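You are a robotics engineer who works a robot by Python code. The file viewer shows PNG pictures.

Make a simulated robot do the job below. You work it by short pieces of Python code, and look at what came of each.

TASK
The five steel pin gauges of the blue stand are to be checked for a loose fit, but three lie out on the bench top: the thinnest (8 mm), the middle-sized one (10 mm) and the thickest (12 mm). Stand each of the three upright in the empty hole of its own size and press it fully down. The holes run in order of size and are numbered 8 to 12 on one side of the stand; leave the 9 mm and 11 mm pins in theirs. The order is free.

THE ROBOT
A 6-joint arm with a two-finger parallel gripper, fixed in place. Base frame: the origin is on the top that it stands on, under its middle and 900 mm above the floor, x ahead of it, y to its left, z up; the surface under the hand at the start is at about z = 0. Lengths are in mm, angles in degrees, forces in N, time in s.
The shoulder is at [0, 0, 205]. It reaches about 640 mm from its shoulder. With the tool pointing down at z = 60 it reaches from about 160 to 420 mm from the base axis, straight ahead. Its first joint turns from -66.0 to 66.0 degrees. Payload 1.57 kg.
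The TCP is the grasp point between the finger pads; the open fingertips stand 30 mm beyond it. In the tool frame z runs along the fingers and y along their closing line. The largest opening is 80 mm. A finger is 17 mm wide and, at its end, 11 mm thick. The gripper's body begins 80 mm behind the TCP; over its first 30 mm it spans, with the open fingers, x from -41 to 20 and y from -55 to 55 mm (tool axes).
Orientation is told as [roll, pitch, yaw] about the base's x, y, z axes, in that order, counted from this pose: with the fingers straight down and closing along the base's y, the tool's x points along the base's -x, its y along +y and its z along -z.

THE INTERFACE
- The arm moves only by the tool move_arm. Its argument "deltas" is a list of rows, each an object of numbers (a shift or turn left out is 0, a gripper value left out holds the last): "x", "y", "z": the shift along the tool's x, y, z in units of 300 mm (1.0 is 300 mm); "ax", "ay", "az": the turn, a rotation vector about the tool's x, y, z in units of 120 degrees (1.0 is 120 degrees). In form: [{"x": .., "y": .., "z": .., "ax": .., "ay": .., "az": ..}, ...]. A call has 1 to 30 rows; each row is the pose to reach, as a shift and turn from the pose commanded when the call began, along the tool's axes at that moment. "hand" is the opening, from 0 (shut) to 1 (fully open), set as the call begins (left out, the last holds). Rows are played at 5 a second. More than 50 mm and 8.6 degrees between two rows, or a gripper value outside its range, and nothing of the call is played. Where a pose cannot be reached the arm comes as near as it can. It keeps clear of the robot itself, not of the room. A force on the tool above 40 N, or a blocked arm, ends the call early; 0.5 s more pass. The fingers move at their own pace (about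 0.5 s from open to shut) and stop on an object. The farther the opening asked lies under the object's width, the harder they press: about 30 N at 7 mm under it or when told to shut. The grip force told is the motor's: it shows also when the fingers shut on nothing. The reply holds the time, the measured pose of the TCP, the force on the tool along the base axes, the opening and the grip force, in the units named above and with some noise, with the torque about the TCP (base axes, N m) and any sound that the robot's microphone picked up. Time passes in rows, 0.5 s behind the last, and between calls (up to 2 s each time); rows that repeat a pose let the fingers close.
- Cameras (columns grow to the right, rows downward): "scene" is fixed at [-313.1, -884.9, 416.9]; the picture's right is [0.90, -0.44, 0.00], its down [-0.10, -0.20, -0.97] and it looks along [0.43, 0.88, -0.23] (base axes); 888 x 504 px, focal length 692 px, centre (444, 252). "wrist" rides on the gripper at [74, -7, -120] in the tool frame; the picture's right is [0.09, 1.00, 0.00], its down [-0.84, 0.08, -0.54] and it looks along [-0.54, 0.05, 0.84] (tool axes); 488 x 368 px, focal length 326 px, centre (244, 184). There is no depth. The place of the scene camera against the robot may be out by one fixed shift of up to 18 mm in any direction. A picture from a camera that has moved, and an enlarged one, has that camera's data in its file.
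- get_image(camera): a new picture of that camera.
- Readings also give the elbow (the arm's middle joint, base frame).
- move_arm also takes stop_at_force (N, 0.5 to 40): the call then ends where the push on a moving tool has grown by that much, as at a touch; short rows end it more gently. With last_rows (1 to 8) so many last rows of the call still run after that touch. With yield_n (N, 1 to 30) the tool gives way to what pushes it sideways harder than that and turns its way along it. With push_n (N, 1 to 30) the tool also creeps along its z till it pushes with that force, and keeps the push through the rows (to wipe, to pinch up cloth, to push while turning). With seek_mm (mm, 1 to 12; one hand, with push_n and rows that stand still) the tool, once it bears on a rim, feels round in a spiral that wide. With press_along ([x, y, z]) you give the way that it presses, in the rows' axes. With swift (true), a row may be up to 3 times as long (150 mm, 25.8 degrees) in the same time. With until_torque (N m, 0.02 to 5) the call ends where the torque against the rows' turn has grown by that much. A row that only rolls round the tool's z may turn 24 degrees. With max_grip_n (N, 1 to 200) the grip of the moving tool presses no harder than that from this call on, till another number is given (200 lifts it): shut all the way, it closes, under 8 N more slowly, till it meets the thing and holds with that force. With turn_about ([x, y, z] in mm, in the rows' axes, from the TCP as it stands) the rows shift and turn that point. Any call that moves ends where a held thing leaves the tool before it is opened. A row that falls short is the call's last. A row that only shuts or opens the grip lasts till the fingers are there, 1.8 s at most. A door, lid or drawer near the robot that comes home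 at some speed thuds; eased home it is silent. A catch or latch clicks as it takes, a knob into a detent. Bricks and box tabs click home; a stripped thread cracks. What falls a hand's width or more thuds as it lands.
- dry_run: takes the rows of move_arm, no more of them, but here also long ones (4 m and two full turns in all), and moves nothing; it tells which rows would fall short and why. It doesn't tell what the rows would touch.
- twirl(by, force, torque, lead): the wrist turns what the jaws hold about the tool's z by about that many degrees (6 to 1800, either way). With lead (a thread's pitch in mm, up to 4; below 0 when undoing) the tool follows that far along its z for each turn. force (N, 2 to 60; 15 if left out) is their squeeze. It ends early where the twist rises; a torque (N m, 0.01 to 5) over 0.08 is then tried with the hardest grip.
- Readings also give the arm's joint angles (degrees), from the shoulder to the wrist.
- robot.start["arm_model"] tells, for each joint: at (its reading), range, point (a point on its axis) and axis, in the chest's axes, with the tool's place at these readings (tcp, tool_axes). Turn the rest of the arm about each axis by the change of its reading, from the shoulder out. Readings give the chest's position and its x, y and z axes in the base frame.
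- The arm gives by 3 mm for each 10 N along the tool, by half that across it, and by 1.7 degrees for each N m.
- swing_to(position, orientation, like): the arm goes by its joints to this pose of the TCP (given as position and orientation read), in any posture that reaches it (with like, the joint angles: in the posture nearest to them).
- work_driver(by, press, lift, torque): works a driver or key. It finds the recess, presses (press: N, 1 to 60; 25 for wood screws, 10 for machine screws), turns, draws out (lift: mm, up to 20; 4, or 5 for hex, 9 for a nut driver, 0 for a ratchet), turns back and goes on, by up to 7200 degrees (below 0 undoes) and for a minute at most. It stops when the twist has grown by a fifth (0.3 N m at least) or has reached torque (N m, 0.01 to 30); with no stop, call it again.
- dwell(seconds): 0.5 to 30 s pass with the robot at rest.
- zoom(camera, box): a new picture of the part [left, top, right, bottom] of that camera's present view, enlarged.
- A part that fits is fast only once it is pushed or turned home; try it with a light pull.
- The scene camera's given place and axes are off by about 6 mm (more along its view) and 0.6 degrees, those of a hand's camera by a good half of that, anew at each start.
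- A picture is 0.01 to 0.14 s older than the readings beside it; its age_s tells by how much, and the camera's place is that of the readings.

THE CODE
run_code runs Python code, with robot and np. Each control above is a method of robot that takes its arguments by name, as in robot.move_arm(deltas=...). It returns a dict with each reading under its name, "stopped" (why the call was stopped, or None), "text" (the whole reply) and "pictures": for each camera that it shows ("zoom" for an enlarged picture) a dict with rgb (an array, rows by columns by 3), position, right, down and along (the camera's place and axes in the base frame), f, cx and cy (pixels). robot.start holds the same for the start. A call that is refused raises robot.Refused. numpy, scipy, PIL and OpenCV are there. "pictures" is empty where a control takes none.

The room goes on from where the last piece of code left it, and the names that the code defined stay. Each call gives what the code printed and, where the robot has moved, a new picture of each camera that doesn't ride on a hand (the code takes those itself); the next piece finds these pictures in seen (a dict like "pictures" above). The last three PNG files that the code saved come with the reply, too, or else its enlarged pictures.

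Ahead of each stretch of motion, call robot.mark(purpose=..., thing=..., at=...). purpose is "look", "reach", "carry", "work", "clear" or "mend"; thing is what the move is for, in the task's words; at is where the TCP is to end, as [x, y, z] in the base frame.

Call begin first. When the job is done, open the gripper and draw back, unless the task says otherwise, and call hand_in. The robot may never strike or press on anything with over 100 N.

Request:
begin()

```text
The code runs in /workdir/runs/start0.
clock: 0.0
position: [219.2, -71.8, 280.4]
orientation: [0.1, 0.0, 0.0]
contact_force: [-0.5, -0.1, -0.5]
moment: [0.01, -0.02, -0.01]
grip_width: 80.3
grip_force: 0.0
joint angles: [8.2, 4.9, 0.0, 72.2, 0.0, 102.9, -8.2]
elbow: [40.3, -3.6, 428.7]
chest position: [0.2, 0.3, 205.7]
chest axes: [[1.0, -0.0004, 0.0], [0.0004, 1.0, 0.0], [0.0, 0.0, 1.0]]
at 0 s; pictures: scene
```

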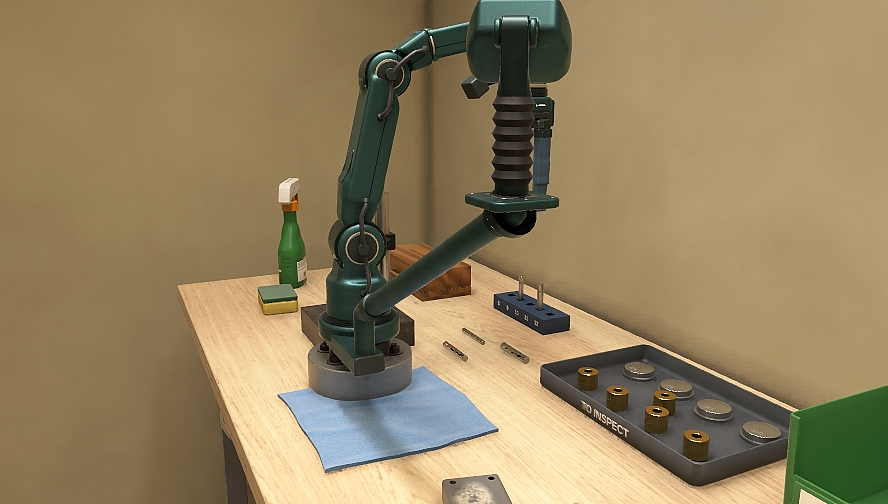

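```python
from PIL import Image
import json
print({k:(v if k!='pictures' else list(v)) for k,v in robot.start.items()})
z=robot.zoom(camera="scene",box=[420,255,600,375])
Image.fromarray(z['pictures']['zoom']['rgb']).save('z1.png')
print({k:v for k,v in z['pictures']['zoom'].items() if k!='rgb'})
w=robot.get_image(camera="wrist")
print(w['text'])
print({k:v for k,v in w['pictures']['wrist'].items() if k!='rgb'})
Image.fromarray(w['pictures']['wrist']['rgb']).save('w0.png')
```

```text
{'stopped': None, 'text': 'clock: 0.0\nposition: [219.2, -71.8, 280.4]\norientation: [0.1, 0.0, 0.0]\ncontact_force: [-0.5, -0.1, -0.5]\nmoment: [0.01, -0.02, -0.01]\ngrip_width: 80.3\ngrip_force: 0.0\njoint angles: [8.2, 4.9, 0.0, 72.2, 0.0, 102.9, -8.2]\nelbow: [40.3, -3.6, 428.7]\nchest position: [0.2, 0.3, 205.7]\nchest axes: [[1.0, -0.0004, 0.0], [0.0004, 1.0, 0.0], [0.0, 0.0, 1.0]]', 'clock': 0.0, 'position': [219.2, -71.8, 280.4], 'orientation': [0.1, 0.0, 0.0], 'contact_force': [-0.5, -0.1, -0.5], 'moment': [0.01, -0.02, -0.01], 'grip_width': 80.3, 'grip_force': 0.0, 'joint angles': [8.2, 4.9, 0.0, 72.2, 0.0, 102.9, -8.2], 'elbow': [40.3, -3.6, 428.7], 'chest position': [0.2, 0.3, 205.7], 'chest axes': [[1.0, -0.0004, 0.0], [0.0004, 1.0, 0.0], [0.0, 0.0, 1.0]], 'pictures': ['scene', 'wrist'], 'arm_model': {'at': [8.21, 4.86, 0.0, 72.21, -0.01, 102.94, -8.19], 'range': [[-64.0, 64.0], [-84.0, 118.0], [0.0, 0.0], [2.0, 147.0], [-164.0, 164.0], [-115.0, 115.0], [-172.0, 172.0]], 'point': [[0.0, 0.0, -105.0], [0.0, 0.0, 0.0], [5.7, -0.8, 67.8], [42.2, -6.1, 224.0], [96.6, -13.9, 260.7], [217.6, -72.2, 290.1], [217.6, -72.2, 231.1]], 'axis': [[0.0, 0.0, -1.0], [0.1429, 0.9897, 0.0], [0.0, 0.0, 0.0], [0.1429, 0.9897, 0.0], [0.9647, -0.1392, 0.2237], [0.1429, 0.9897, -0.0001], [-0.0002, -0.0001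, -1.0]], 'slides': [False, False, False, False, False, False, False], 'tcp': [217.5, -72.3, 76.1], 'tool_axes': [[-1.0, 0.0005, 0.0002], [0.0005, 1.0, -0.0001], [-0.0002, -0.0001, -1.0]]}}
{'position': array([-313.1, -884.9,  416.9]), 'right': array([ 0.899, -0.438,  0.   ]), 'down': array([-0.0993, -0.2038, -0.974 ]), 'along': array([ 0.4266,  0.8756, -0.2267]), 'f': 2907.9, 'cx': 166.8, 'cy': -12.6, 'age_s': 0.052}
taken
{'position': array([142.9, -78. , 400.5]), 'right': array([-0.0909,  0.9958,  0.0016]), 'down': array([0.8369, 0.0755, 0.542 ]), 'along': array([ 0.5397,  0.0507, -0.8403]), 'f': 326.3, 'cx': 244.0, 'cy': 184.0, 'age_s': 0.045}
at 0 s; pictures: z1.png, w0.png
```

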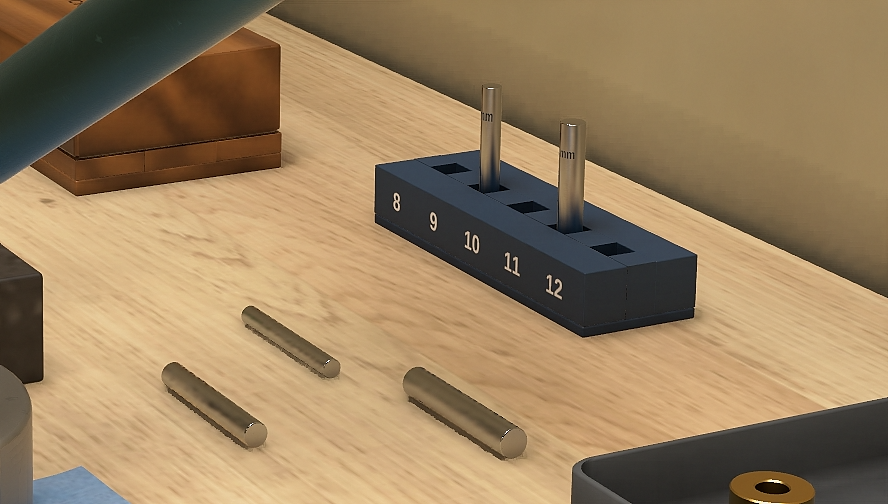

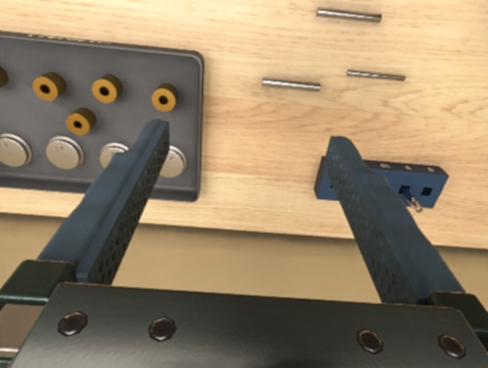

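```python
def zm(cam,box,name):
    z=robot.zoom(camera=cam,box=box)['pictures']['zoom']
    Image.fromarray(z['rgb']).save(name)
    print(name,z['rgb'].shape,{k:v for k,v in z.items() if k!='rgb'})
    return z
zs=zm("scene",[480,265,590,340],'zs.png')
zp=zm("scene",[430,315,545,375],'zp.png')
zw=zm("wrist",[250,0,420,110],'zw.png')
```

```text
zs.png (504, 888, 3) {'position': array([-313.1, -884.9,  416.9]), 'right': array([ 0.899, -0.438,  0.   ]), 'down': array([-0.0993, -0.2038, -0.974 ]), 'along': array([ 0.4266,  0.8756, -0.2267]), 'f': 4652.7, 'cx': -167.5, 'cy': -87.4, 'age_s': 0.052}
zp.png (504, 888, 3) {'position': array([-313.1, -884.9,  416.9]), 'right': array([ 0.899, -0.438,  0.   ]), 'down': array([-0.0993, -0.2038, -0.974 ]), 'along': array([ 0.4266,  0.8756, -0.2267]), 'f': 5346.3, 'cx': 108.1, 'cy': -466.1, 'age_s': 0.052}
zw.png (368, 488, 3) {'position': array([142.9, -78. , 400.5]), 'right': array([-0.0909,  0.9958,  0.0016]), 'down': array([0.8369, 0.0755, 0.542 ]), 'along': array([ 0.5397,  0.0507, -0.8403]), 'f': 936.6, 'cx': -17.2, 'cy': 528.2, 'age_s': 0.045}
at 0 s; pictures: zs.png, zp.png, zw.png
```

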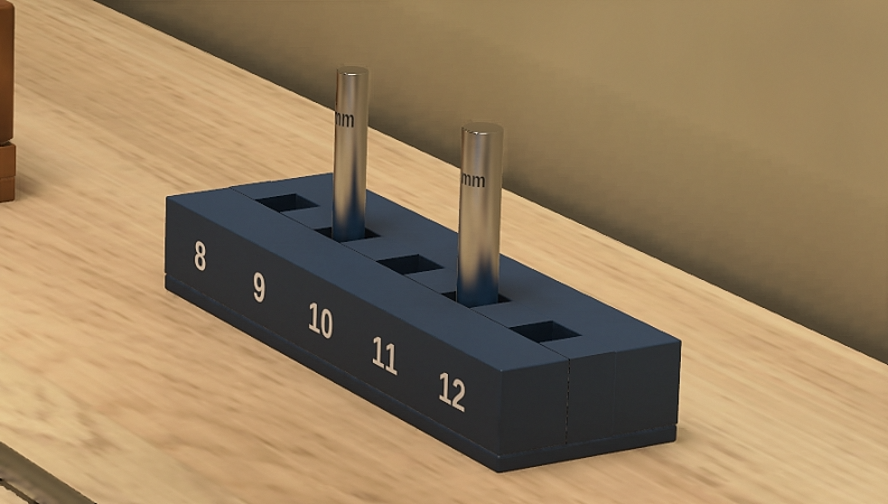

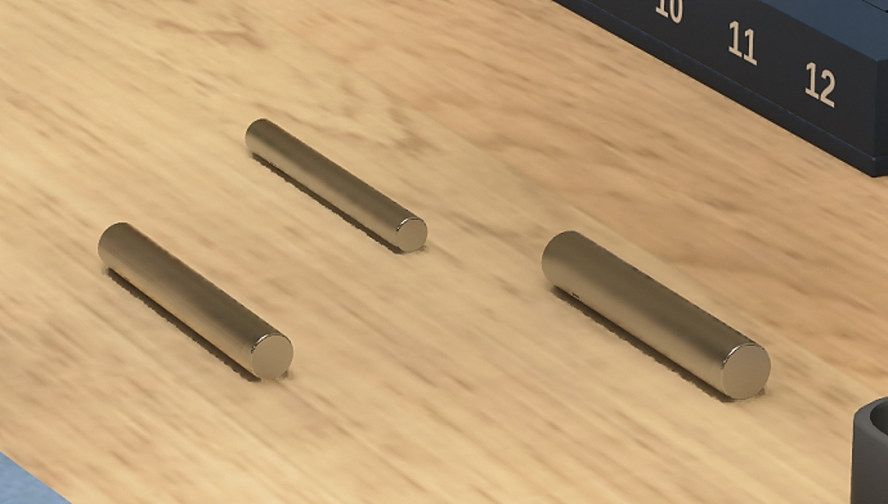

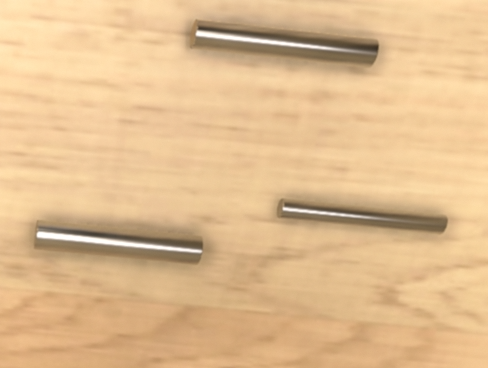

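```python
def ray(c,u,v):
    d=np.array(c['along'])+np.array(c['right'])*(u-c['cx'])/c['f']+np.array(c['down'])*(v-c['cy'])/c['f']
    return np.array(c['position'],float),d/np.linalg.norm(d)
def onz(c,u,v,z):
    p,d=ray(c,u,v); return p+d*(z-p[2])/d[2]
def proj(c,P):
    q=np.array(P,float)-c['position']; 
    return np.array([c['cx']+c['f']*(q@c['right'])/(q@c['along']),c['cy']+c['f']*(q@c['down'])/(q@c['along'])])
def tri(*rays):
    A=np.zeros((3,3));b=np.zeros(3)
    for p,d in rays:
        M=np.eye(3)-np.outer(d,d);A+=M;b+=M@p
    X=np.linalg.solve(A,b)
    return X,[round(float(np.linalg.norm(np.cross(X-p,d))),2) for p,d in rays]
np.set_printoptions(precision=2,suppress=True)
for n,r,s,wv in [(10,5,[(272,356),(118,245)],[(194,34),(377,52)]),(8,4,[(412,235),(261,136)],[(281,208),(446,224)]),(12,6,[(746,372),(567,259)],[(37,234),(202,250)])]:
    print(n)
    for a,b in zip(s,wv):
        print(' scene',onz(zp,*a,r),' wrist',onz(zw,*b,r),tri(ray(zp,*a),ray(zw,*b)))
print('stand bottom',[onz(zs,*p,0) for p in [(165,288),(499,472),(677,439)]])
zw2=zm("wrist",[305,130,465,235],'zw2.png')
```

```text
10
 scene [167.09  24.12   5.  ]  wrist [170.16   4.69   5.  ] (array([164.46,   6.27,  11.54]), [6.02, 6.02])
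 scene [166.79  95.2    5.  ]  wrist [169.83  75.     5.  ] (array([164.12,  75.88,  11.11]), [6.15, 6.15])
8
 scene [228.24  75.01   4.  ]  wrist [229.79  54.26   4.  ] (array([223.05,  54.28,  11.93]), [5.67, 5.67])
 scene [228.36 146.3    4.  ]  wrist [229.94 124.5    4.  ] (array([223.14, 123.62,  11.62]), [5.93, 5.93])
12
 scene [248.25 -27.77   6.  ]  wrist [248.92 -44.97   6.  ] (array([242.96, -43.61,  13.44]), [4.34, 4.34])
 scene [248.39  43.13   6.  ]  wrist [249.25  25.     6.  ] (array([242.99,  25.17,  13.47]), [4.71, 4.71])
stand bottom [array([346.26, 245.62,   0.  ]), array([345.88,  71.06,   0.  ]), array([402.83,  71.72,   0.  ])]
zw2.png (368, 488, 3) {'position': array([142.9, -78. , 400.5]), 'right': array([-0.09,  1.  ,  0.  ]), 'down': array([0.84, 0.08, 0.54]), 'along': array([ 0.54,  0.05, -0.84]), 'f': 995.1, 'cx': -186.0, 'cy': 188.6, 'age_s': 0.045}
at 0 s; pictures: zw2.png
```

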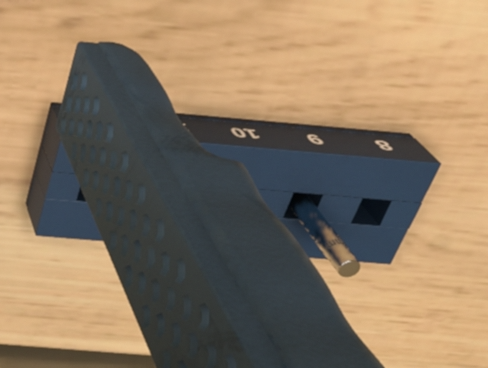

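```python
from scipy.spatial.transform import Rotation as Rot
R0=np.diag([-1.,1,-1])
def Rof(o): return Rot.from_euler('xyz',o,degrees=True).as_matrix()@R0
st=robot.start
Rs=Rof(st['orientation']);ps=np.array(st['position'])
zf1=zm("wrist",[310,125,410,225],'zf1.png')
zf2=zm("wrist",[100,110,200,210],'zf2.png')
zh=zm("wrist",[385,160,455,215],'zh.png')
def ontool_y(c,u,v,y,R,p):
    o,d=ray(c,u,v);o=R.T@(o-p);d=R.T@d
    return o+d*(y-o[1])/d[1]
for uv in [(78,43),(60,130),(165,366),(240,366)]:
    print(ontool_y(zw2,*uv,40.1,Rs,ps))
print(Rs.T@(zw2['position']-ps))
```

```text
zf1.png (368, 488, 3) {'position': array([142.9, -78. , 400.5]), 'right': array([-0.09,  1.  ,  0.  ]), 'down': array([0.84, 0.08, 0.54]), 'along': array([ 0.54,  0.05, -0.84]), 'f': 1200.7, 'cx': -182.9, 'cy': 217.1, 'age_s': 0.045}
zf2.png (368, 488, 3) {'position': array([142.9, -78. , 400.5]), 'right': array([-0.09,  1.  ,  0.  ]), 'down': array([0.84, 0.08, 0.54]), 'along': array([ 0.54,  0.05, -0.84]), 'f': 1200.7, 'cx': 589.9, 'cy': 272.3, 'age_s': 0.045}
zh.png (368, 488, 3) {'position': array([142.9, -78. , 400.5]), 'right': array([-0.09,  1.  ,  0.  ]), 'down': array([0.84, 0.08, 0.54]), 'along': array([ 0.54,  0.05, -0.84]), 'f': 2183.0, 'cx': -933.6, 'cy': 160.6, 'age_s': 0.045}
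[16.35 40.1  20.14]
[ 2.16 40.1  18.1 ]
[  3.19  40.1  -37.32]
[ 15.06  40.1  -50.02]
[  76.3    -5.99 -120.11]
at 0 s; pictures: zf1.png, zf2.png, zh.png
```

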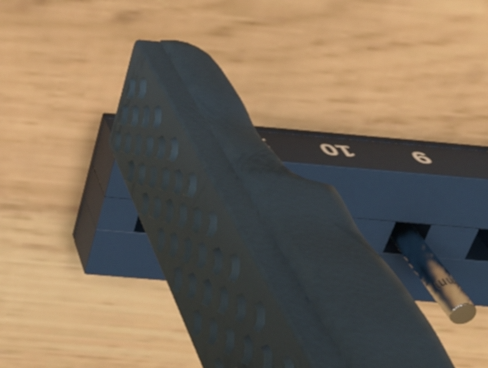

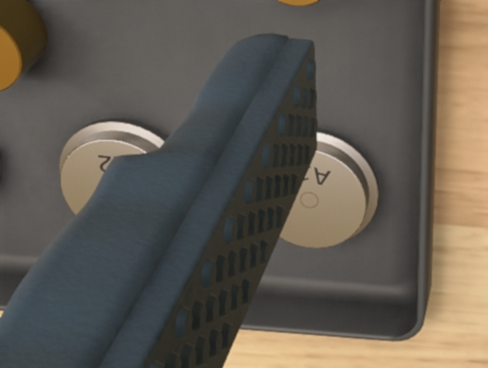

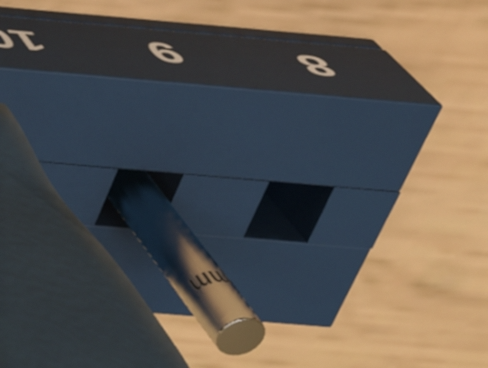

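```python
from scipy.optimize import least_squares
Cw=np.array([74.,-7,-120])
def tooldir(c,u,v,R): return R.T@ray(c,u,v)[1]
Rm=np.array(st['arm_model']['tool_axes']).T
for a,b in [((136,41),(314,41)),((112,146),(317,146))]:
    d1=tooldir(zf1,*a,Rm);d2=tooldir(zf2,*b,Rm)
    print(tri((Cw-[0,40.1,0],d1),(Cw+[0,40.1,0],d2)))
for uv in [(136,41),(112,146),(204,367),(310,367)]:
    d=tooldir(zf1,*uv,Rm);print('R',Cw+d*(42.5-Cw[1])/d[1])
for uv in [(314,41),(317,146),(224,367),(147,367)]:
    d=tooldir(zf2,*uv,Rm);print('L',Cw+d*(-37.7-Cw[1])/d[1])
am=st['arm_model'];chest=np.array([0,0,205.])
def fk(q,pts=False):
    R=np.eye(3);t=np.zeros(3);P=[]
    for i in range(7):
        ax=np.array(am['axis'][i]);p=np.array(am['point'][i]);P.append(R@p+t+chest)
        if np.linalg.norm(ax)<.5: continue
        Ri=Rot.from_rotvec(ax/np.linalg.norm(ax)*np.radians(q[i]-am['at'][i])).as_matrix()
        t=t+R@(p-Ri@p);R=R@Ri
    r=(R@np.array(am['tcp'])+t+chest,R@Rm)
    return r+(np.array(P),) if pts else r
idx=[0,1,3,4,5,6]
def ik(p,R,q0):
    def f(x):
        q=np.zeros(7);q[idx]=x;a,b=fk(q)
        return np.r_[a-p,200*Rot.from_matrix(b@R.T).as_rotvec()]
    lo,hi=np.array(am['range'])[idx].T
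    s=least_squares(f,np.clip(np.array(q0)[idx],lo+.01,hi-.01),bounds=(lo,hi))
    q=np.zeros(7);q[idx]=s.x
    return q,round(float(np.linalg.norm(s.fun)),2)
def Rpick(s,th,yaw=0):
    t=np.radians(th);z=np.array([0,s*np.sin(t),-np.cos(t)]);x=np.array([0,s*np.cos(t),np.sin(t)])
    return Rot.from_euler('z',yaw,degrees=True).as_matrix()@np.c_[x,np.cross(z,x),z]
def Rins(th,az=0):
    t=np.radians(90-th);z=np.array([np.sin(t),0,-np.cos(t)]);x=np.array([-np.cos(t),0,-np.sin(t)])
    return Rot.from_euler('z',az,degrees=True).as_matrix()@np.c_[x,np.cross(z,x),z]
q0=am['at']
pins={10:(170,40),8:(230,89.5),12:(249,-10)}
for th in (35,45):
  for s in (1,-1):
    for n,(x,y) in pins.items():
        R=Rpick(s,th);g=np.array([x,y-s*15,1.]);p=g-R@[-8.5,0,30]
        print(th,s,n,p,*ik(p,R,q0))
  for y in (72,136,200):
    R=Rins(th);p=np.array([375,y,55.])-R@[-8.5,0,30];print('ins',th,y,p,*ik(p,R,q0))
for z in (28,30,32): print(z,[onz(zh,*uv,z) for uv in [(269,181),(334,186),(308,241),(246,236),(441,106),(331,326)]])
```

```text
(array([10.23,  2.54, 30.01]), [0.31, 0.31])
(array([-5.25,  2.59, 29.09]), [0.66, 0.66])
R [10.12 42.5  29.49]
R [-5.55 42.5  28.25]
R [ -5.8   42.5  -19.81]
R [ 10.    42.5  -38.59]
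L [ 10.22 -37.7   30.82]
L [ -5.18 -37.7   30.38]
L [ -4.95 -37.7  -20.58]
L [ 10.72 -37.7  -41.04]
35 1 10 [170.    14.76  30.45] [ 24.36  30.63   0.   128.52  45.54  47.05  26.28] 0.0
35 1 8 [230.    64.26  30.45] [  8.05  34.7    0.   116.09  50.39  47.48  40.95] 0.0
35 1 12 [249.   -35.24  30.45] [26.03 42.76  0.   98.04 35.87 61.59 40.21] 0.0
35 -1 10 [170.    65.24  30.45] [-56.27  35.54   0.   125.75 -24.03  51.48 -13.16] 0.0
35 -1 8 [230.   114.74  30.45] [-52.42  47.87   0.    96.35 -22.43  66.5  -22.89] 0.0
35 -1 12 [249.    15.24  30.45] [-35.55  39.69   0.   117.1  -36.56  51.59 -24.17] 0.0
ins 35 72 [345.55  72.    65.24] [-32.87  34.64   0.   134.86  37.84 -46.43  -7.84] 0.0
ins 35 136 [345.55 136.    65.24] [-44.    37.15   0.   121.    59.62 -41.26 -23.08] 0.0
ins 35 200 [345.55 200.    65.24] [-51.1   41.98   0.   104.36  80.18 -40.31 -41.82] 0.0
45 1 10 [170.     9.8   28.22] [ 32.44  39.75   0.   121.69  45.58  56.66  18.75] 0.0
45 1 8 [230.    59.3   28.22] [ 16.34  42.26   0.   111.6   54.16  56.82  30.32] 0.0
45 1 12 [249.   -40.2   28.22] [31.84 50.97  0.   89.39 39.12 72.15 34.7 ] 0.0
45 -1 10 [170.    70.2   28.22] [-60.14  44.81   0.   116.22 -23.51  62.01 -10.57] 0.0
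45 -1 8 [230.   119.7   28.22] [-55.65  57.31   0.    84.9  -24.04  78.4  -20.67] 0.0
45 -1 12 [249.    20.2   28.22] [-40.64  47.63   0.   110.32 -37.79  61.15 -18.98] 0.0
ins 45 72 [347.78  72.    70.2 ] [-26.48  27.18   0.   124.37  55.12 -22.59 -33.55] 0.0
ins 45 136 [347.78 136.    70.2 ] [-35.67  31.19   0.   112.32  84.24 -24.48 -56.78] 0.0
ins 45 200 [347.78 200.    70.2 ] [-43.44  37.44   0.    98.26 104.54 -30.15 -72.9 ] 0.0
28 [array([364.99, 189.87,  28.  ]), array([364.98, 203.62,  28.  ]), array([378.75, 203.77,  28.  ]), array([378.68, 190.42,  28.  ]), array([344.48, 217.19,  28.  ]), array([399.75, 217.5 ,  28.  ])]
30 [array([363.79, 188.43,  30.  ]), array([363.78, 202.1 ,  30.  ]), array([377.48, 202.26,  30.  ]), array([377.42, 188.98,  30.  ]), array([343.4 , 215.61,  30.  ]), array([398.37, 215.91,  30.  ])]
32 [array([362.6 , 186.99,  32.  ]), array([362.59, 200.59,  32.  ]), array([376.22, 200.75,  32.  ]), array([376.15, 187.54,  32.  ]), array([342.32, 214.02,  32.  ]), array([396.99, 214.32,  32.  ])]
at 0 s; pictures: none, as the robot has not moved
```

```python
print({k:v for k,v in st['pictures']['wrist'].items() if k!='rgb'})
for i in range(3):
    w=robot.get_image(camera='wrist');print({k:v for k,v in w.items() if k!='pictures'},w['pictures']['wrist']['position'])
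from scipy.spatial.transform import Slerp
cmd={'p':np.array([218.,-71.8,280.7]),'R':R0.copy()}
def rows_from(poses):
    out=[]
    for p,R in poses:
        d=cmd['R'].T@(p-cmd['p'])/300;a=np.degrees(Rot.from_matrix(cmd['R'].T@R).as_rotvec())/120
        out.append(dict(zip(['x','y','z','ax','ay','az'],map(float,np.r_[d,a]))))
    return out
def line(p,R,n,ease=True):
    sl=Slerp([0,1],Rot.from_matrix([cmd['R'],R]));ts=np.arange(1,n+1)/n
    if ease: ts=0.5*ts+0.5*(3*ts**2-2*ts**3)
    return [(cmd['p']+(np.array(p)-cmd['p'])*t,sl(min(t,1)).as_matrix()) for t in ts]
R=Rpick(1,45);p=np.array([228,70,45.])-R@[-8,0,30]
ps_=line(p,R,16)
q=q0
for a,b in ps_:
    q,e=ik(a,b,q);print(a,q,e,fk(q,True)[2][5])
print(robot.dry_run(deltas=rows_from(ps_))['text'])
for th in (45,50,55):
  for az in (-15,0,15):
    for y in (72,134,196):
        R=Rins(th,az);p=np.array([371,y,60.])-R@[-8.5,0,30];print('ins',th,az,y,p,*ik(p,R,q0))
```

```text
{'position': array([142.9, -78. , 400.5]), 'right': array([-0.09,  1.  ,  0.  ]), 'down': array([0.84, 0.08, 0.54]), 'along': array([ 0.54,  0.05, -0.84]), 'f': 326.3, 'cx': 244.0, 'cy': 184.0, 'age_s': 0.045}
{'stopped': None, 'text': 'taken', 'taken': ''} [142.9 -78.  400.5]
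{'stopped': None, 'text': 'taken', 'taken': ''} [142.9 -78.  400.5]
{'stopped': None, 'text': 'taken', 'taken': ''} [142.9 -78.  400.5]
[218.37 -67.15 273.  ] [  7.98   5.58   0.    73.62   1.17 102.23  -4.62] 0.0 [223.14 -72.04 486.89]
[218.84 -61.2  263.16] [  7.97   6.48   0.    75.3    2.77 101.37  -0.37] 0.0 [229.22 -72.81 476.59]
[219.4  -54.14 251.49] [  8.09   7.58   0.    77.31   4.79 100.17   4.43] 0.0 [235.78 -74.18 463.92]
[220.03 -46.16 238.28] [ 8.39  8.86  0.   79.61  7.21 98.58  9.54] 0.0 [242.28 -76.23 448.99]
[220.72 -37.43 223.85] [ 8.86 10.3   0.   82.2   9.98 96.54 14.71] 0.0 [248.2  -78.95 431.98]
[221.46 -28.16 208.51] [ 9.5  11.86  0.   85.04 13.03 94.05 19.75] 0.0 [253.04 -82.22 413.14]
[222.22 -18.51 192.55] [10.26 13.55  0.   88.12 16.33 91.11 24.46] 0.0 [256.44 -85.82 392.79]
[223.    -8.68 176.29] [11.12 15.34  0.   91.36 19.82 87.8  28.68] 0.0 [258.12 -89.46 371.32]
[223.78   1.15 160.02] [12.02 17.26  0.   94.7  23.47 84.2  32.29] 0.0 [258.   -92.83 349.21]
[224.54  10.8  144.06] [12.94 19.3   0.   98.03 27.27 80.44 35.21] 0.0 [256.14 -95.66 327.  ]
[225.28  20.08 128.72] [ 13.81  21.46   0.   101.24  31.18  76.67  37.36] 0.0 [252.76 -97.72 305.25]
[225.97  28.8  114.29] [ 14.63  23.71   0.   104.24  35.18  73.06  38.75] 0.0 [248.23 -98.92 284.55]
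[226.6   36.78 101.08] [ 15.37  26.     0.   106.92  39.17  69.75  39.43] 0.0 [242.99 -99.25 265.47]
[227.16  43.84  89.41] [ 16.01  28.24   0.   109.22  43.02  66.89  39.49] 0.0 [237.55 -98.86 248.55]
[227.63  49.79  79.57] [ 16.54  30.31   0.   111.09  46.53  64.57  39.13] 0.0 [232.41 -97.98 234.28]
[228.    54.44  71.87] [ 16.95  32.06   0.   112.5   49.48  62.84  38.56] 0.0 [228.07 -96.92 223.14]
every row is in reach
ins 45 -15 72 [344.7   79.05  75.2 ] [ -24.88   26.73    0.    137.38 -125.91   34.05  161.71] 0.0
ins 45 -15 134 [344.7  141.05  75.2 ] [ -40.44   32.09    0.    127.04 -101.93   36.53  150.47] 0.0
ins 45 -15 196 [344.7  203.05  75.2 ] [-51.81  39.86   0.   110.84 -80.99  41.16 136.88] 0.0
ins 45 0 72 [343.78  72.    75.2 ] [-26.59  25.36   0.   125.1   57.49 -22.03 -36.01] 0.0
ins 45 0 134 [343.78 134.    75.2 ] [-35.66  29.41   0.   113.63  85.28 -24.43 -57.93] 0.0
ins 45 0 196 [343.78 196.    75.2 ] [-43.42  35.55   0.   100.19 104.47 -30.13 -72.84] 0.0
ins 45 15 72 [344.7   64.95  75.2 ] [-18.98  24.09   0.   136.46   6.51 -25.63  -3.06] 0.0
ins 45 15 134 [344.7  126.95  75.2 ] [-32.08  26.85   0.   124.16  39.86 -18.9  -26.06] 0.0
ins 45 15 196 [344.7  188.95  75.2 ] [-38.68  31.49   0.   109.06  79.83 -16.77 -62.17] 0.0
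ins 50 -15 72 [346.08  78.68  77.52] [ -24.04   24.89    0.    134.31 -115.7    26.7   150.14] 0.0
ins 50 -15 134 [346.08 140.68  77.52] [-39.47  30.62   0.   123.81 -90.7   31.55 137.82] 0.0
ins 50 -15 196 [346.08 202.68  77.52] [-50.61  38.78   0.   107.16 -70.35  38.44 124.85] 0.0
ins 50 0 72 [345.2   72.    77.52] [-19.05  23.72   0.   117.75  90.46 -12.11 -75.67] 0.0
ins 50 0 134 [345.2  134.    77.52] [ -26.98   26.02    0.    131.29 -128.62   21.92  152.02] 0.0
ins 50 0 196 [345.2  196.    77.52] [-41.96  32.24   0.   120.53 -99.82  25.87 135.44] 0.0
ins 50 15 72 [346.08  65.32  77.52] [-18.59  22.47   0.   130.13  10.47 -12.76  -7.48] 0.0
ins 50 15 134 [346.08 127.32  77.52] [-21.88  25.66   0.   113.91  98.11  -4.46 -92.86] 0.0
ins 50 15 196 [346.08 189.32  77.52] [ -31.72   30.66    0.    104.92  117.53  -12.04 -105.1 ] 0.0
ins 55 -15 72 [347.65  78.26  79.7 ] [-24.42  24.1    0.   130.55 -97.78  21.57 132.29] 0.0
ins 55 -15 134 [347.65 140.26  79.7 ] [-39.05  30.12   0.   119.21 -74.58  28.8  120.99] 0.0
ins 55 -15 196 [347.65 202.26  79.7 ] [-49.4   38.55   0.   102.04 -57.58  37.8  110.87] 0.0
ins 55 0 72 [346.83  72.    79.7 ] [  -9.69   21.6     0.    131.89 -145.46    9.82  153.8 ] 0.0
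ins 55 0 134 [346.83 134.    79.7 ] [ -28.28   25.43    0.    127.87 -107.02   16.52  131.49] 0.0
ins 55 0 196 [346.83 196.    79.7 ] [-42.82  32.24   0.   115.31 -77.78  23.51 113.9 ] 0.0
ins 55 15 72 [347.65  65.74  79.7 ] [-17.12  22.27   0.   123.7   12.84  -1.27 -11.12] 3.58
ins 55 15 134 [347.65 127.74  79.7 ] [ -14.74   24.51    0.    123.41 -164.      2.7   163.8 ] 3.5
ins 55 15 196 [347.65 189.74  79.7 ] [ -31.22   28.68    0.    121.53 -113.91   10.1   127.63] 0.0
at 0 s; pictures: scene
```

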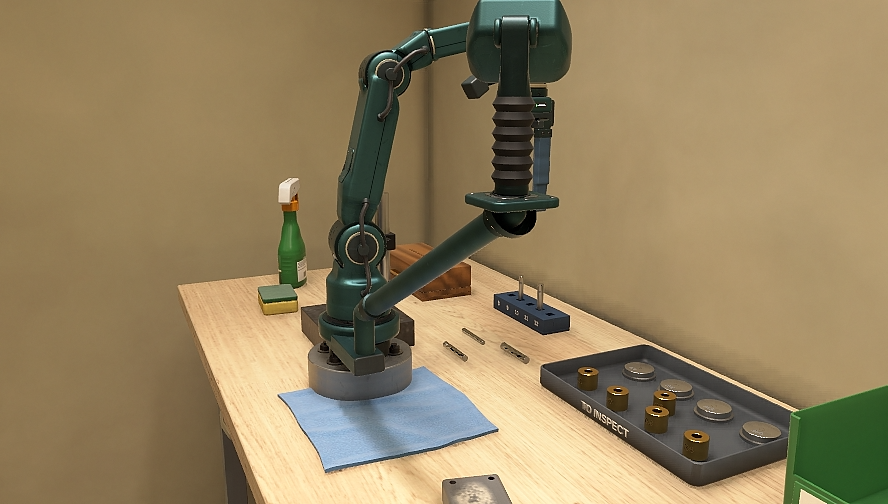

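```python
def jac(q):
    p,R=fk(q);J=[]
    for i in idx:
        q2=np.array(q,float);q2[i]+=.01;a,b=fk(q2)
        J.append(np.r_[(a-p)/200,Rot.from_matrix(b@R.T).as_rotvec()]/np.radians(.01))
    return np.array(J).T
def cond(q):
    J=jac(q);return round(float(np.sign(np.linalg.det(J))*np.linalg.svd(J)[1][-1]),3)
print('start',cond(q0))
for th in (45,50,55):
  R=Rpick(1,th);p=np.array([231,70,1.])-R@[-8,0,30];q,e=ik(p,R,q0);print('pick',th,q,cond(q))
  for az in (-30,-20,-10):
    for y in (72,134,196):
        R=Rins(th,az);o=[]
        for zz in (55,100):
            p=np.array([373,y,zz])-R@[-6,0,28];q,e=ik(p,R,[-45,35,0,120,-90,40,140]);o+=[q.round(0),e,cond(q)]
        print(th,az,y,*o)
for th in (35,40,45):
  for az in (0,15):
    for y in (72,134,196):
        R=Rins(th,az);o=[]
        for zz in (55,100):
            p=np.array([373,y,zz])-R@[-6,0,28];q,e=ik(p,R,[-35,35,0,120,40,-40,-30]);o+=[q.round(0),e,cond(q)]
        print('neg',th,az,y,*o)
```

```text
start 0.313
pick 45 [ 17.23  42.64   0.   110.77  53.28  57.41  30.48] 0.369
45 -30 72 [-35.  34.   0. 126. -92.  40. 150.] 0.0 0.204 [-38.  25.   0. 123. -78.  42. 134.] 0.0 0.213
45 -30 134 [-47.  41.   0. 111. -74.  46. 139.] 0.0 0.224 [-48.  34.   0. 108. -65.  50. 127.] 0.0 0.244
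45 -30 196 [-55.  50.   0.  89. -60.  55. 128.] 0.0 0.232 [-56.  45.   0.  86. -55.  60. 119.] 0.0 0.241
45 -20 72 [ -28.   30.    0.  134. -115.   36.  159.] 0.0 0.194 [-31.  20.   0. 132. -97.  34. 140.] 0.0 0.174
45 -20 134 [-43.  36.   0. 122. -93.  39. 147.] 0.0 0.198 [-45.  28.   0. 119. -78.  41. 131.] 0.0 0.205
45 -20 196 [-53.  44.   0. 104. -73.  45. 134.] 0.0 0.213 [-54.  37.   0. 101. -64.  49. 122.] 0.0 0.23
45 -10 72 [ -19.   27.    0.  138. -140.   33.  166.] 0.0 0.2 [ -22.   17.    0.  137. -122.   26.  148.] 0.0 0.146
45 -10 134 [ -36.   32.    0.  129. -115.   34.  156.] 0.0 0.188 [-38.  23.   0. 128. -97.  32. 137.] 0.0 0.167
45 -10 196 [-48.  39.   0. 115. -92.  37. 142.] 0.0 0.187 [-50.  31.   0. 113. -78.  39. 126.] 0.0 0.193
pick 50 [ 20.55  46.94   0.   107.85  54.21  62.16  26.8 ] 0.382
50 -30 72 [-34.  32.   0. 123. -83.  36. 139.] 0.0 0.18 [-36.  25.   0. 119. -68.  40. 122.] 0.0 0.203
50 -30 134 [-45.  39.   0. 108. -66.  43. 130.] 0.0 0.211 [-46.  33.   0. 104. -56.  49. 117.] 0.0 0.239
50 -30 196 [-54.  49.   0.  87. -53.  53. 120.] 0.0 0.225 [-54.  44.   0.  83. -48.  60. 111.] 0.0 0.234
50 -20 72 [ -27.   28.    0.  131. -105.   29.  147.] 0.0 0.158 [-31.  20.   0. 128. -82.  30. 124.] 0.0 0.155
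50 -20 134 [-41.  34.   0. 119. -82.  35. 135.] 0.0 0.174 [-43.  27.   0. 115. -67.  39. 118.] 0.0 0.197
50 -20 196 [-51.  43.   0. 100. -64.  43. 123.] 0.0 0.202 [-52.  37.   0.  96. -55.  48. 111.] 0.0 0.226
50 -10 72 [ -18.   26.    0.  134. -131.   24.  156.] 0.0 0.15 [ -23.   16.    0.  134. -103.   21.  130.] 0.0 0.113
50 -10 134 [ -35.   30.    0.  126. -104.   28.  143.] 0.0 0.15 [-38.  22.   0. 123. -81.  29. 120.] 0.0 0.148
50 -10 196 [-47.  38.   0. 112. -80.  33. 128.] 0.0 0.165 [-49.  31.   0. 107. -65.  38. 112.] 0.0 0.187
pick 55 [ 23.4   51.48   0.   104.55  54.8   66.92  23.9 ] 0.39
55 -30 72 [-33.  31.   0. 119. -71.  33. 125.] 0.0 0.166 [-35.  25.   0. 114. -55.  39. 108.] 0.0 0.206
55 -30 134 [-44.  38.   0. 104. -56.  42. 118.] 0.0 0.207 [-44.  33.   0.  99. -47.  49. 107.] 0.0 0.24
55 -30 196 [-52.  48.   0.  83. -45.  53. 111.] 0.0 0.222 [-52.  44.   0.  78. -41.  60. 103.] 0.0 0.227
55 -20 72 [-27.  27.   0. 127. -89.  25. 130.] 0.0 0.128 [-31.  20.   0. 122. -64.  30. 105.] 0.0 0.155
55 -20 134 [-40.  34.   0. 114. -68.  32. 120.] 0.0 0.162 [-42.  27.   0. 109. -54.  39. 104.] 0.0 0.202
55 -20 196 [-50.  42.   0.  96. -53.  42. 111.] 0.0 0.201 [-51.  37.   0.  91. -45.  49. 100.] 0.0 0.228
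55 -10 72 [ -19.   25.    0.  131. -114.   18.  139.] 0.0 0.105 [-25.  17.   0. 128. -74.  20. 103.] 0.0 0.102
55 -10 134 [-35.  30.   0. 122. -86.  24. 125.] 0.0 0.122 [-38.  23.   0. 117. -61.  29. 100.] 0.0 0.152
55 -10 196 [-47.  38.   0. 106. -64.  32. 112.] 0.0 0.158 [-48.  32.   0. 101. -51.  39.  96.] 0.0 0.196
neg 35 0 72 [-33.  34.   0. 135.  38. -46.  -8.] 0.0 -0.222 [-31.  21.   0. 132.  49. -34. -25.] 0.0 -0.16
neg 35 0 134 [-44.  37.   0. 121.  59. -41. -23.] 0.0 -0.198 [-41.  25.   0. 119.  72. -34. -42.] 0.0 -0.17
neg 35 0 196 [-51.  41.   0. 105.  79. -40. -41.] 0.0 -0.206 [-49.  32.   0. 105.  90. -38. -57.] 0.0 -0.203
neg 35 15 72 [-19.  34.   0. 144.   4. -52.  -0.] 0.0 -0.288 [-19.  19.   0. 143.   6. -37.  -2.] 0.0 -0.216
neg 35 15 134 [-36.  35.   0. 134.  24. -45.  -5.] 0.0 -0.241 [-35.  22.   0. 132.  32. -31. -17.] 0.0 -0.164
neg 35 15 196 [-46.  38.   0. 120.  45. -37. -19.] 0.0 -0.188 [-44.  27.   0. 117.  59. -28. -38.] 0.0 -0.136
neg 40 0 72 [-30.  30.   0. 130.  43. -34. -17.] 0.0 -0.168 [-27.  18.   0. 126.  64. -22. -44.] 0.0 -0.106
neg 40 0 134 [-40.  33.   0. 117.  68. -32. -36.] 0.0 -0.157 [-37.  23.   0. 115.  87. -27. -62.] 0.0 -0.142
neg 40 0 196 [-47.  39.   0. 102.  90. -34. -55.] 0.0 -0.183 [-45.  30.   0. 101. 103. -34. -73.] 0.0 -0.193
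neg 40 15 72 [-19.  29.   0. 140.   5. -39.  -1.] 0.0 -0.246 [-19.  16.   0. 138.   8. -24.  -4.] 0.0 -0.149
neg 40 15 134 [-34.  31.   0. 130.  28. -32. -12.] 0.0 -0.18 [-32.  20.   0. 125.  45. -18. -33.] 0.0 -0.088
neg 40 15 196 [-43.  35.   0. 114.  55. -26. -33.] 0.0 -0.129 [-39.  25.   0. 111.  81. -19. -64.] 0.0 -0.094
neg 45 0 72 [-26.  27.   0. 124.  56. -22. -34.] 0.0 -0.105 [-19.  16.   0. 119.  95. -13. -82.] 0.0 -0.073
neg 45 0 134 [-35.  31.   0. 112.  84. -24. -57.] 0.0 -0.125 [-31.  22.   0. 111. 108. -23. -86.] 0.0 -0.135
neg 45 0 196 [-43.  37.   0.  99. 104. -30. -73.] 0.0 -0.173 [-41.  29.   0.  98. 118. -32. -91.] 0.0 -0.198
neg 45 15 72 [-19.  26.   0. 135.   6. -26.  -3.] 0.0 -0.179 [-19.  15.   0. 131.  13. -11. -11.] 0.0 -0.065
neg 45 15 134 [-32.  29.   0. 123.  38. -19. -24.] 0.0 -0.099 [ -21.   18.    0.  116.  104.   -4. -100.] 0.0 -0.03
neg 45 15 196 [-38.  33.   0. 108.  78. -17. -61.] 0.0 -0.083 [ -33.   24.    0.  106.  115.  -14. -103.] 0.0 -0.09
at 0 s; pictures: none, as the robot has not moved
```

```python
log=[]
def go(poses,**kw):
    r=robot.move_arm(deltas=rows_from(poses),**kw)
    if r['stopped'] is None:
        cmd['p'],cmd['R']=np.array(poses[-1][0]),np.array(poses[-1][1])
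    else:
        cmd['p'],cmd['R']=np.array(r['position']),Rof(r['orientation'])
    print(r['text']);print('cmd',cmd['p'],Rot.from_matrix(cmd['R']@R0.T).as_euler('xyz',degrees=True),'fk',fk(r['joint angles'])[0])
    log.append(r);return r
def wr(name):
    c=robot.get_image(camera='wrist')['pictures']['wrist']
    Image.fromarray(c['rgb']).resize((976,736),Image.LANCZOS).save(name);print({k:v for k,v in c.items() if k!='rgb'});return c
CORN=np.array([-8.,0,30])
Rp=Rpick(1,45)
robot.mark(purpose='reach',thing='8 mm pin gauge',at=list(np.array([231.5,71,1.])-Rp@CORN))
r=go(line(np.array([231.5,71,30.])-Rp@CORN,Rp,15),hand=0.35)
w1=wr('w1.png')
s1=zm('scene',[420,270,570,370],'s1.png')
```

```text
clock: 3.6
position: [230.4, 54.3, 58.2]
orientation: [0.0, 44.5, -90.0]
contact_force: [0.3, 0.1, -0.7]
moment: [0.0, 0.0, -0.02]
grip_width: 28.4
grip_force: 0.0
joint angles: [16.7, 35.4, 0.0, 111.9, 50.6, 60.6, 36.4]
elbow: [145.7, -42.6, 375.3]
joints allow a turn about the tool's z of: [130.0, -200.0]
chest position: [0.2, 0.3, 205.7]
chest axes: [[1.0, 0.0, 0.0], [0.0, 1.0, 0.0], [0.0, 0.0, 1.0]]
cmd [231.5   55.44  56.87] [  0.  45. -90.] fk [230.85  54.44  57.2 ]
{'position': array([223.1,  23. , 193.1]), 'right': array([1.  , 0.06, 0.07]), 'down': array([ 0.08, -0.98, -0.2 ]), 'along': array([ 0.05,  0.21, -0.98]), 'f': 326.3, 'cx': 244.0, 'cy': 184.0, 'age_s': 0.029}
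s1.png (504, 888, 3) {'position': array([-313.1, -884.9,  416.9]), 'right': array([ 0.9 , -0.44,  0.  ]), 'down': array([-0.1 , -0.2 , -0.97]), 'along': array([ 0.43,  0.88, -0.23]), 'f': 3489.5, 'cx': 187.0, 'cy': -90.7, 'age_s': 0.051}
at 4 s; pictures: scene, w1.png, s1.png
```

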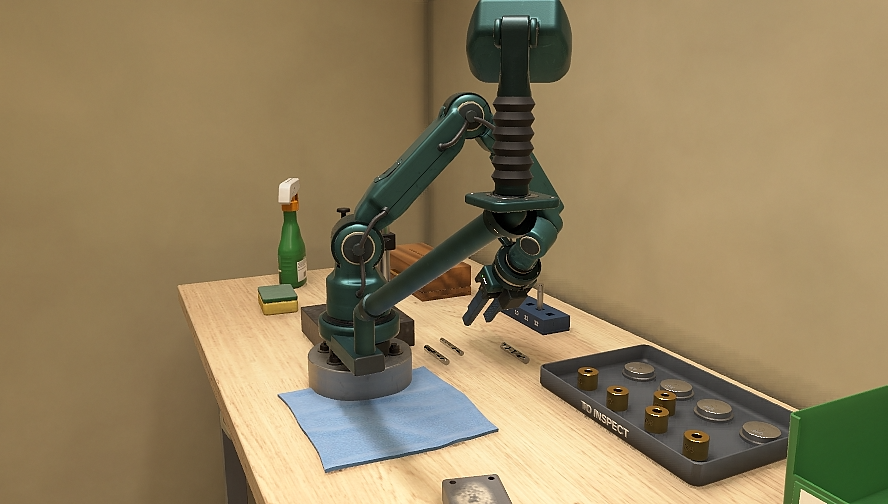

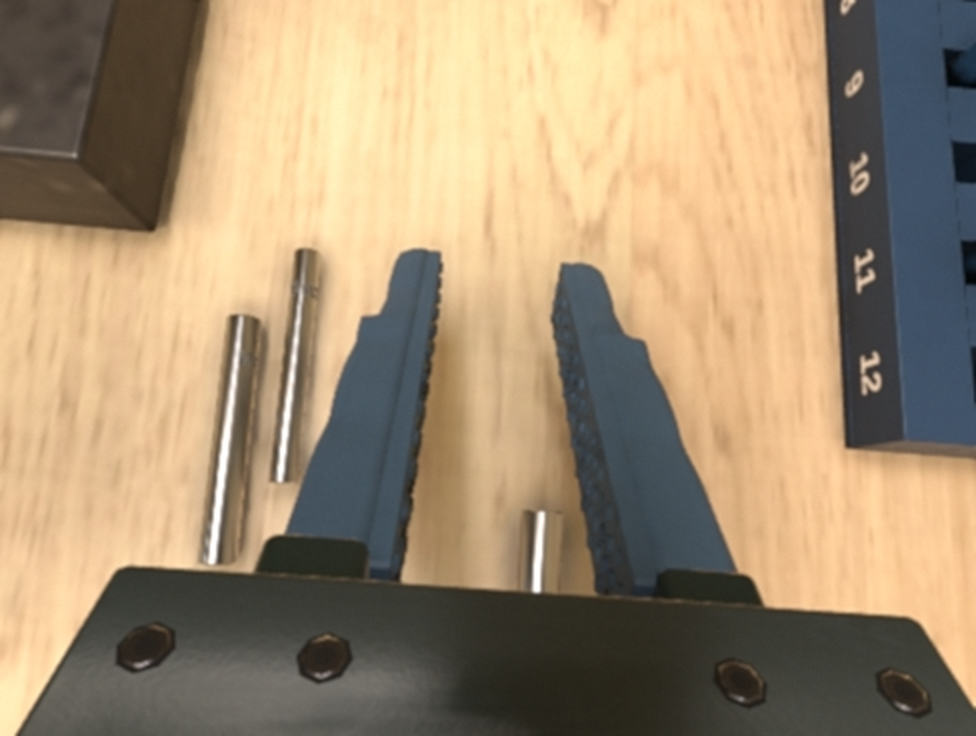

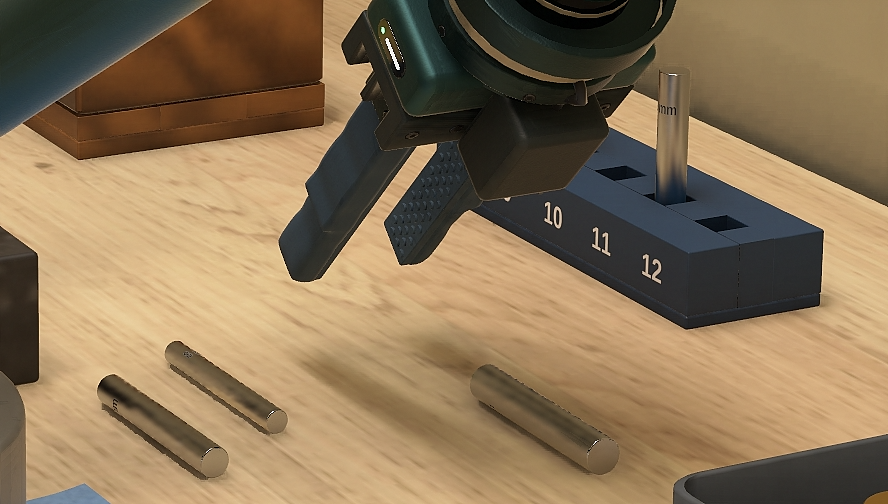

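```python
for n,r_,e in [(8,4,[(281,481),(308,251)]),(10,5,[(217,561),(247,318)]),(12,6,[(542,512)])]:
    print(n,[onz(w1,u/2,v/2,r_) for u,v in e])
w2=wr('w2.png')
s2=zm('scene',[420,270,570,370],'s2.png')
print(np.abs(s2['rgb'].astype(int)-s1['rgb']).max(2)[330:490,80:640].mean())
zw3=zm('wrist',[40,110,280,290],'zw3.png')
```

```text
8 [array([177.17,  25.92,   4.  ]), array([176.49,  94.5 ,   4.  ])]
10 [array([163.14,   3.55,   5.  ]), array([161.74,  71.92,   5.  ])]
12 [array([250.9,  22.1,   6. ])]
{'position': array([223. ,  23.2, 193.1]), 'right': array([1.  , 0.07, 0.07]), 'down': array([ 0.08, -0.98, -0.2 ]), 'along': array([ 0.05,  0.21, -0.98]), 'f': 326.3, 'cx': 244.0, 'cy': 184.0, 'age_s': 0.047}
s2.png (504, 888, 3) {'position': array([-313.1, -884.9,  416.9]), 'right': array([ 0.9 , -0.44,  0.  ]), 'down': array([-0.1 , -0.2 , -0.97]), 'along': array([ 0.43,  0.88, -0.23]), 'f': 3489.5, 'cx': 187.0, 'cy': -90.7, 'age_s': 0.021}
7.858180803571429
zw3.png (368, 488, 3) {'position': array([223. ,  23.2, 193.1]), 'right': array([1.  , 0.07, 0.07]), 'down': array([ 0.08, -0.98, -0.2 ]), 'along': array([ 0.05,  0.21, -0.98]), 'f': 663.4, 'cx': 414.8, 'cy': 151.5, 'age_s': 0.047}
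at 5 s; pictures: w2.png, s2.png, zw3.png
```

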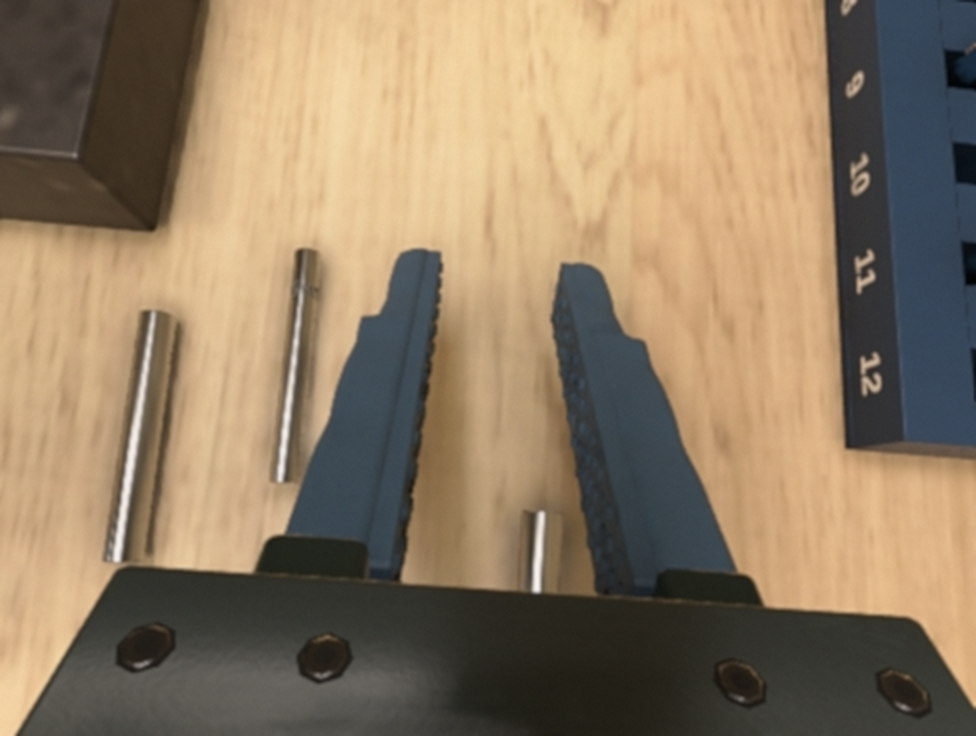

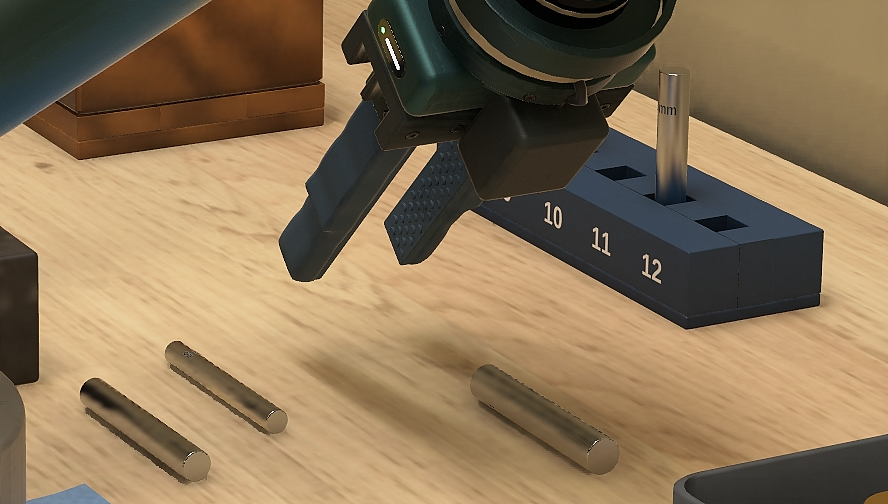

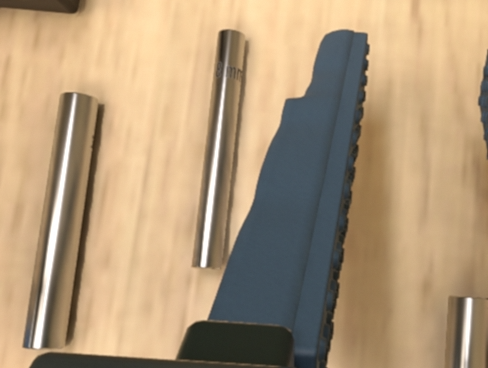

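```python
s3=zm('scene',[280,170,480,380],'s3.png')
zw4=zm('wrist',[30,115,190,290],'zw4.png')
s4=zm('scene',[410,325,540,380],'s4.png')
```

```text
s3.png (504, 888, 3) {'position': array([-313.1, -884.9,  416.9]), 'right': array([ 0.9 , -0.44,  0.  ]), 'down': array([-0.1 , -0.2 , -0.97]), 'along': array([ 0.43,  0.88, -0.23]), 'f': 1661.7, 'cx': 597.6, 'cy': 196.8, 'age_s': 0.021}
zw4.png (368, 488, 3) {'position': array([223. ,  23.2, 193.1]), 'right': array([1.  , 0.07, 0.07]), 'down': array([ 0.08, -0.98, -0.2 ]), 'along': array([ 0.05,  0.21, -0.98]), 'f': 686.1, 'cx': 513.1, 'cy': 145.1, 'age_s': 0.047}
s4.png (504, 888, 3) {'position': array([-313.1, -884.9,  416.9]), 'right': array([ 0.9 , -0.44,  0.  ]), 'down': array([-0.1 , -0.2 , -0.97]), 'along': array([ 0.43,  0.88, -0.23]), 'f': 4729.4, 'cx': 232.2, 'cy': -434.5, 'age_s': 0.021}
at 5 s; pictures: s3.png, zw4.png, s4.png
```

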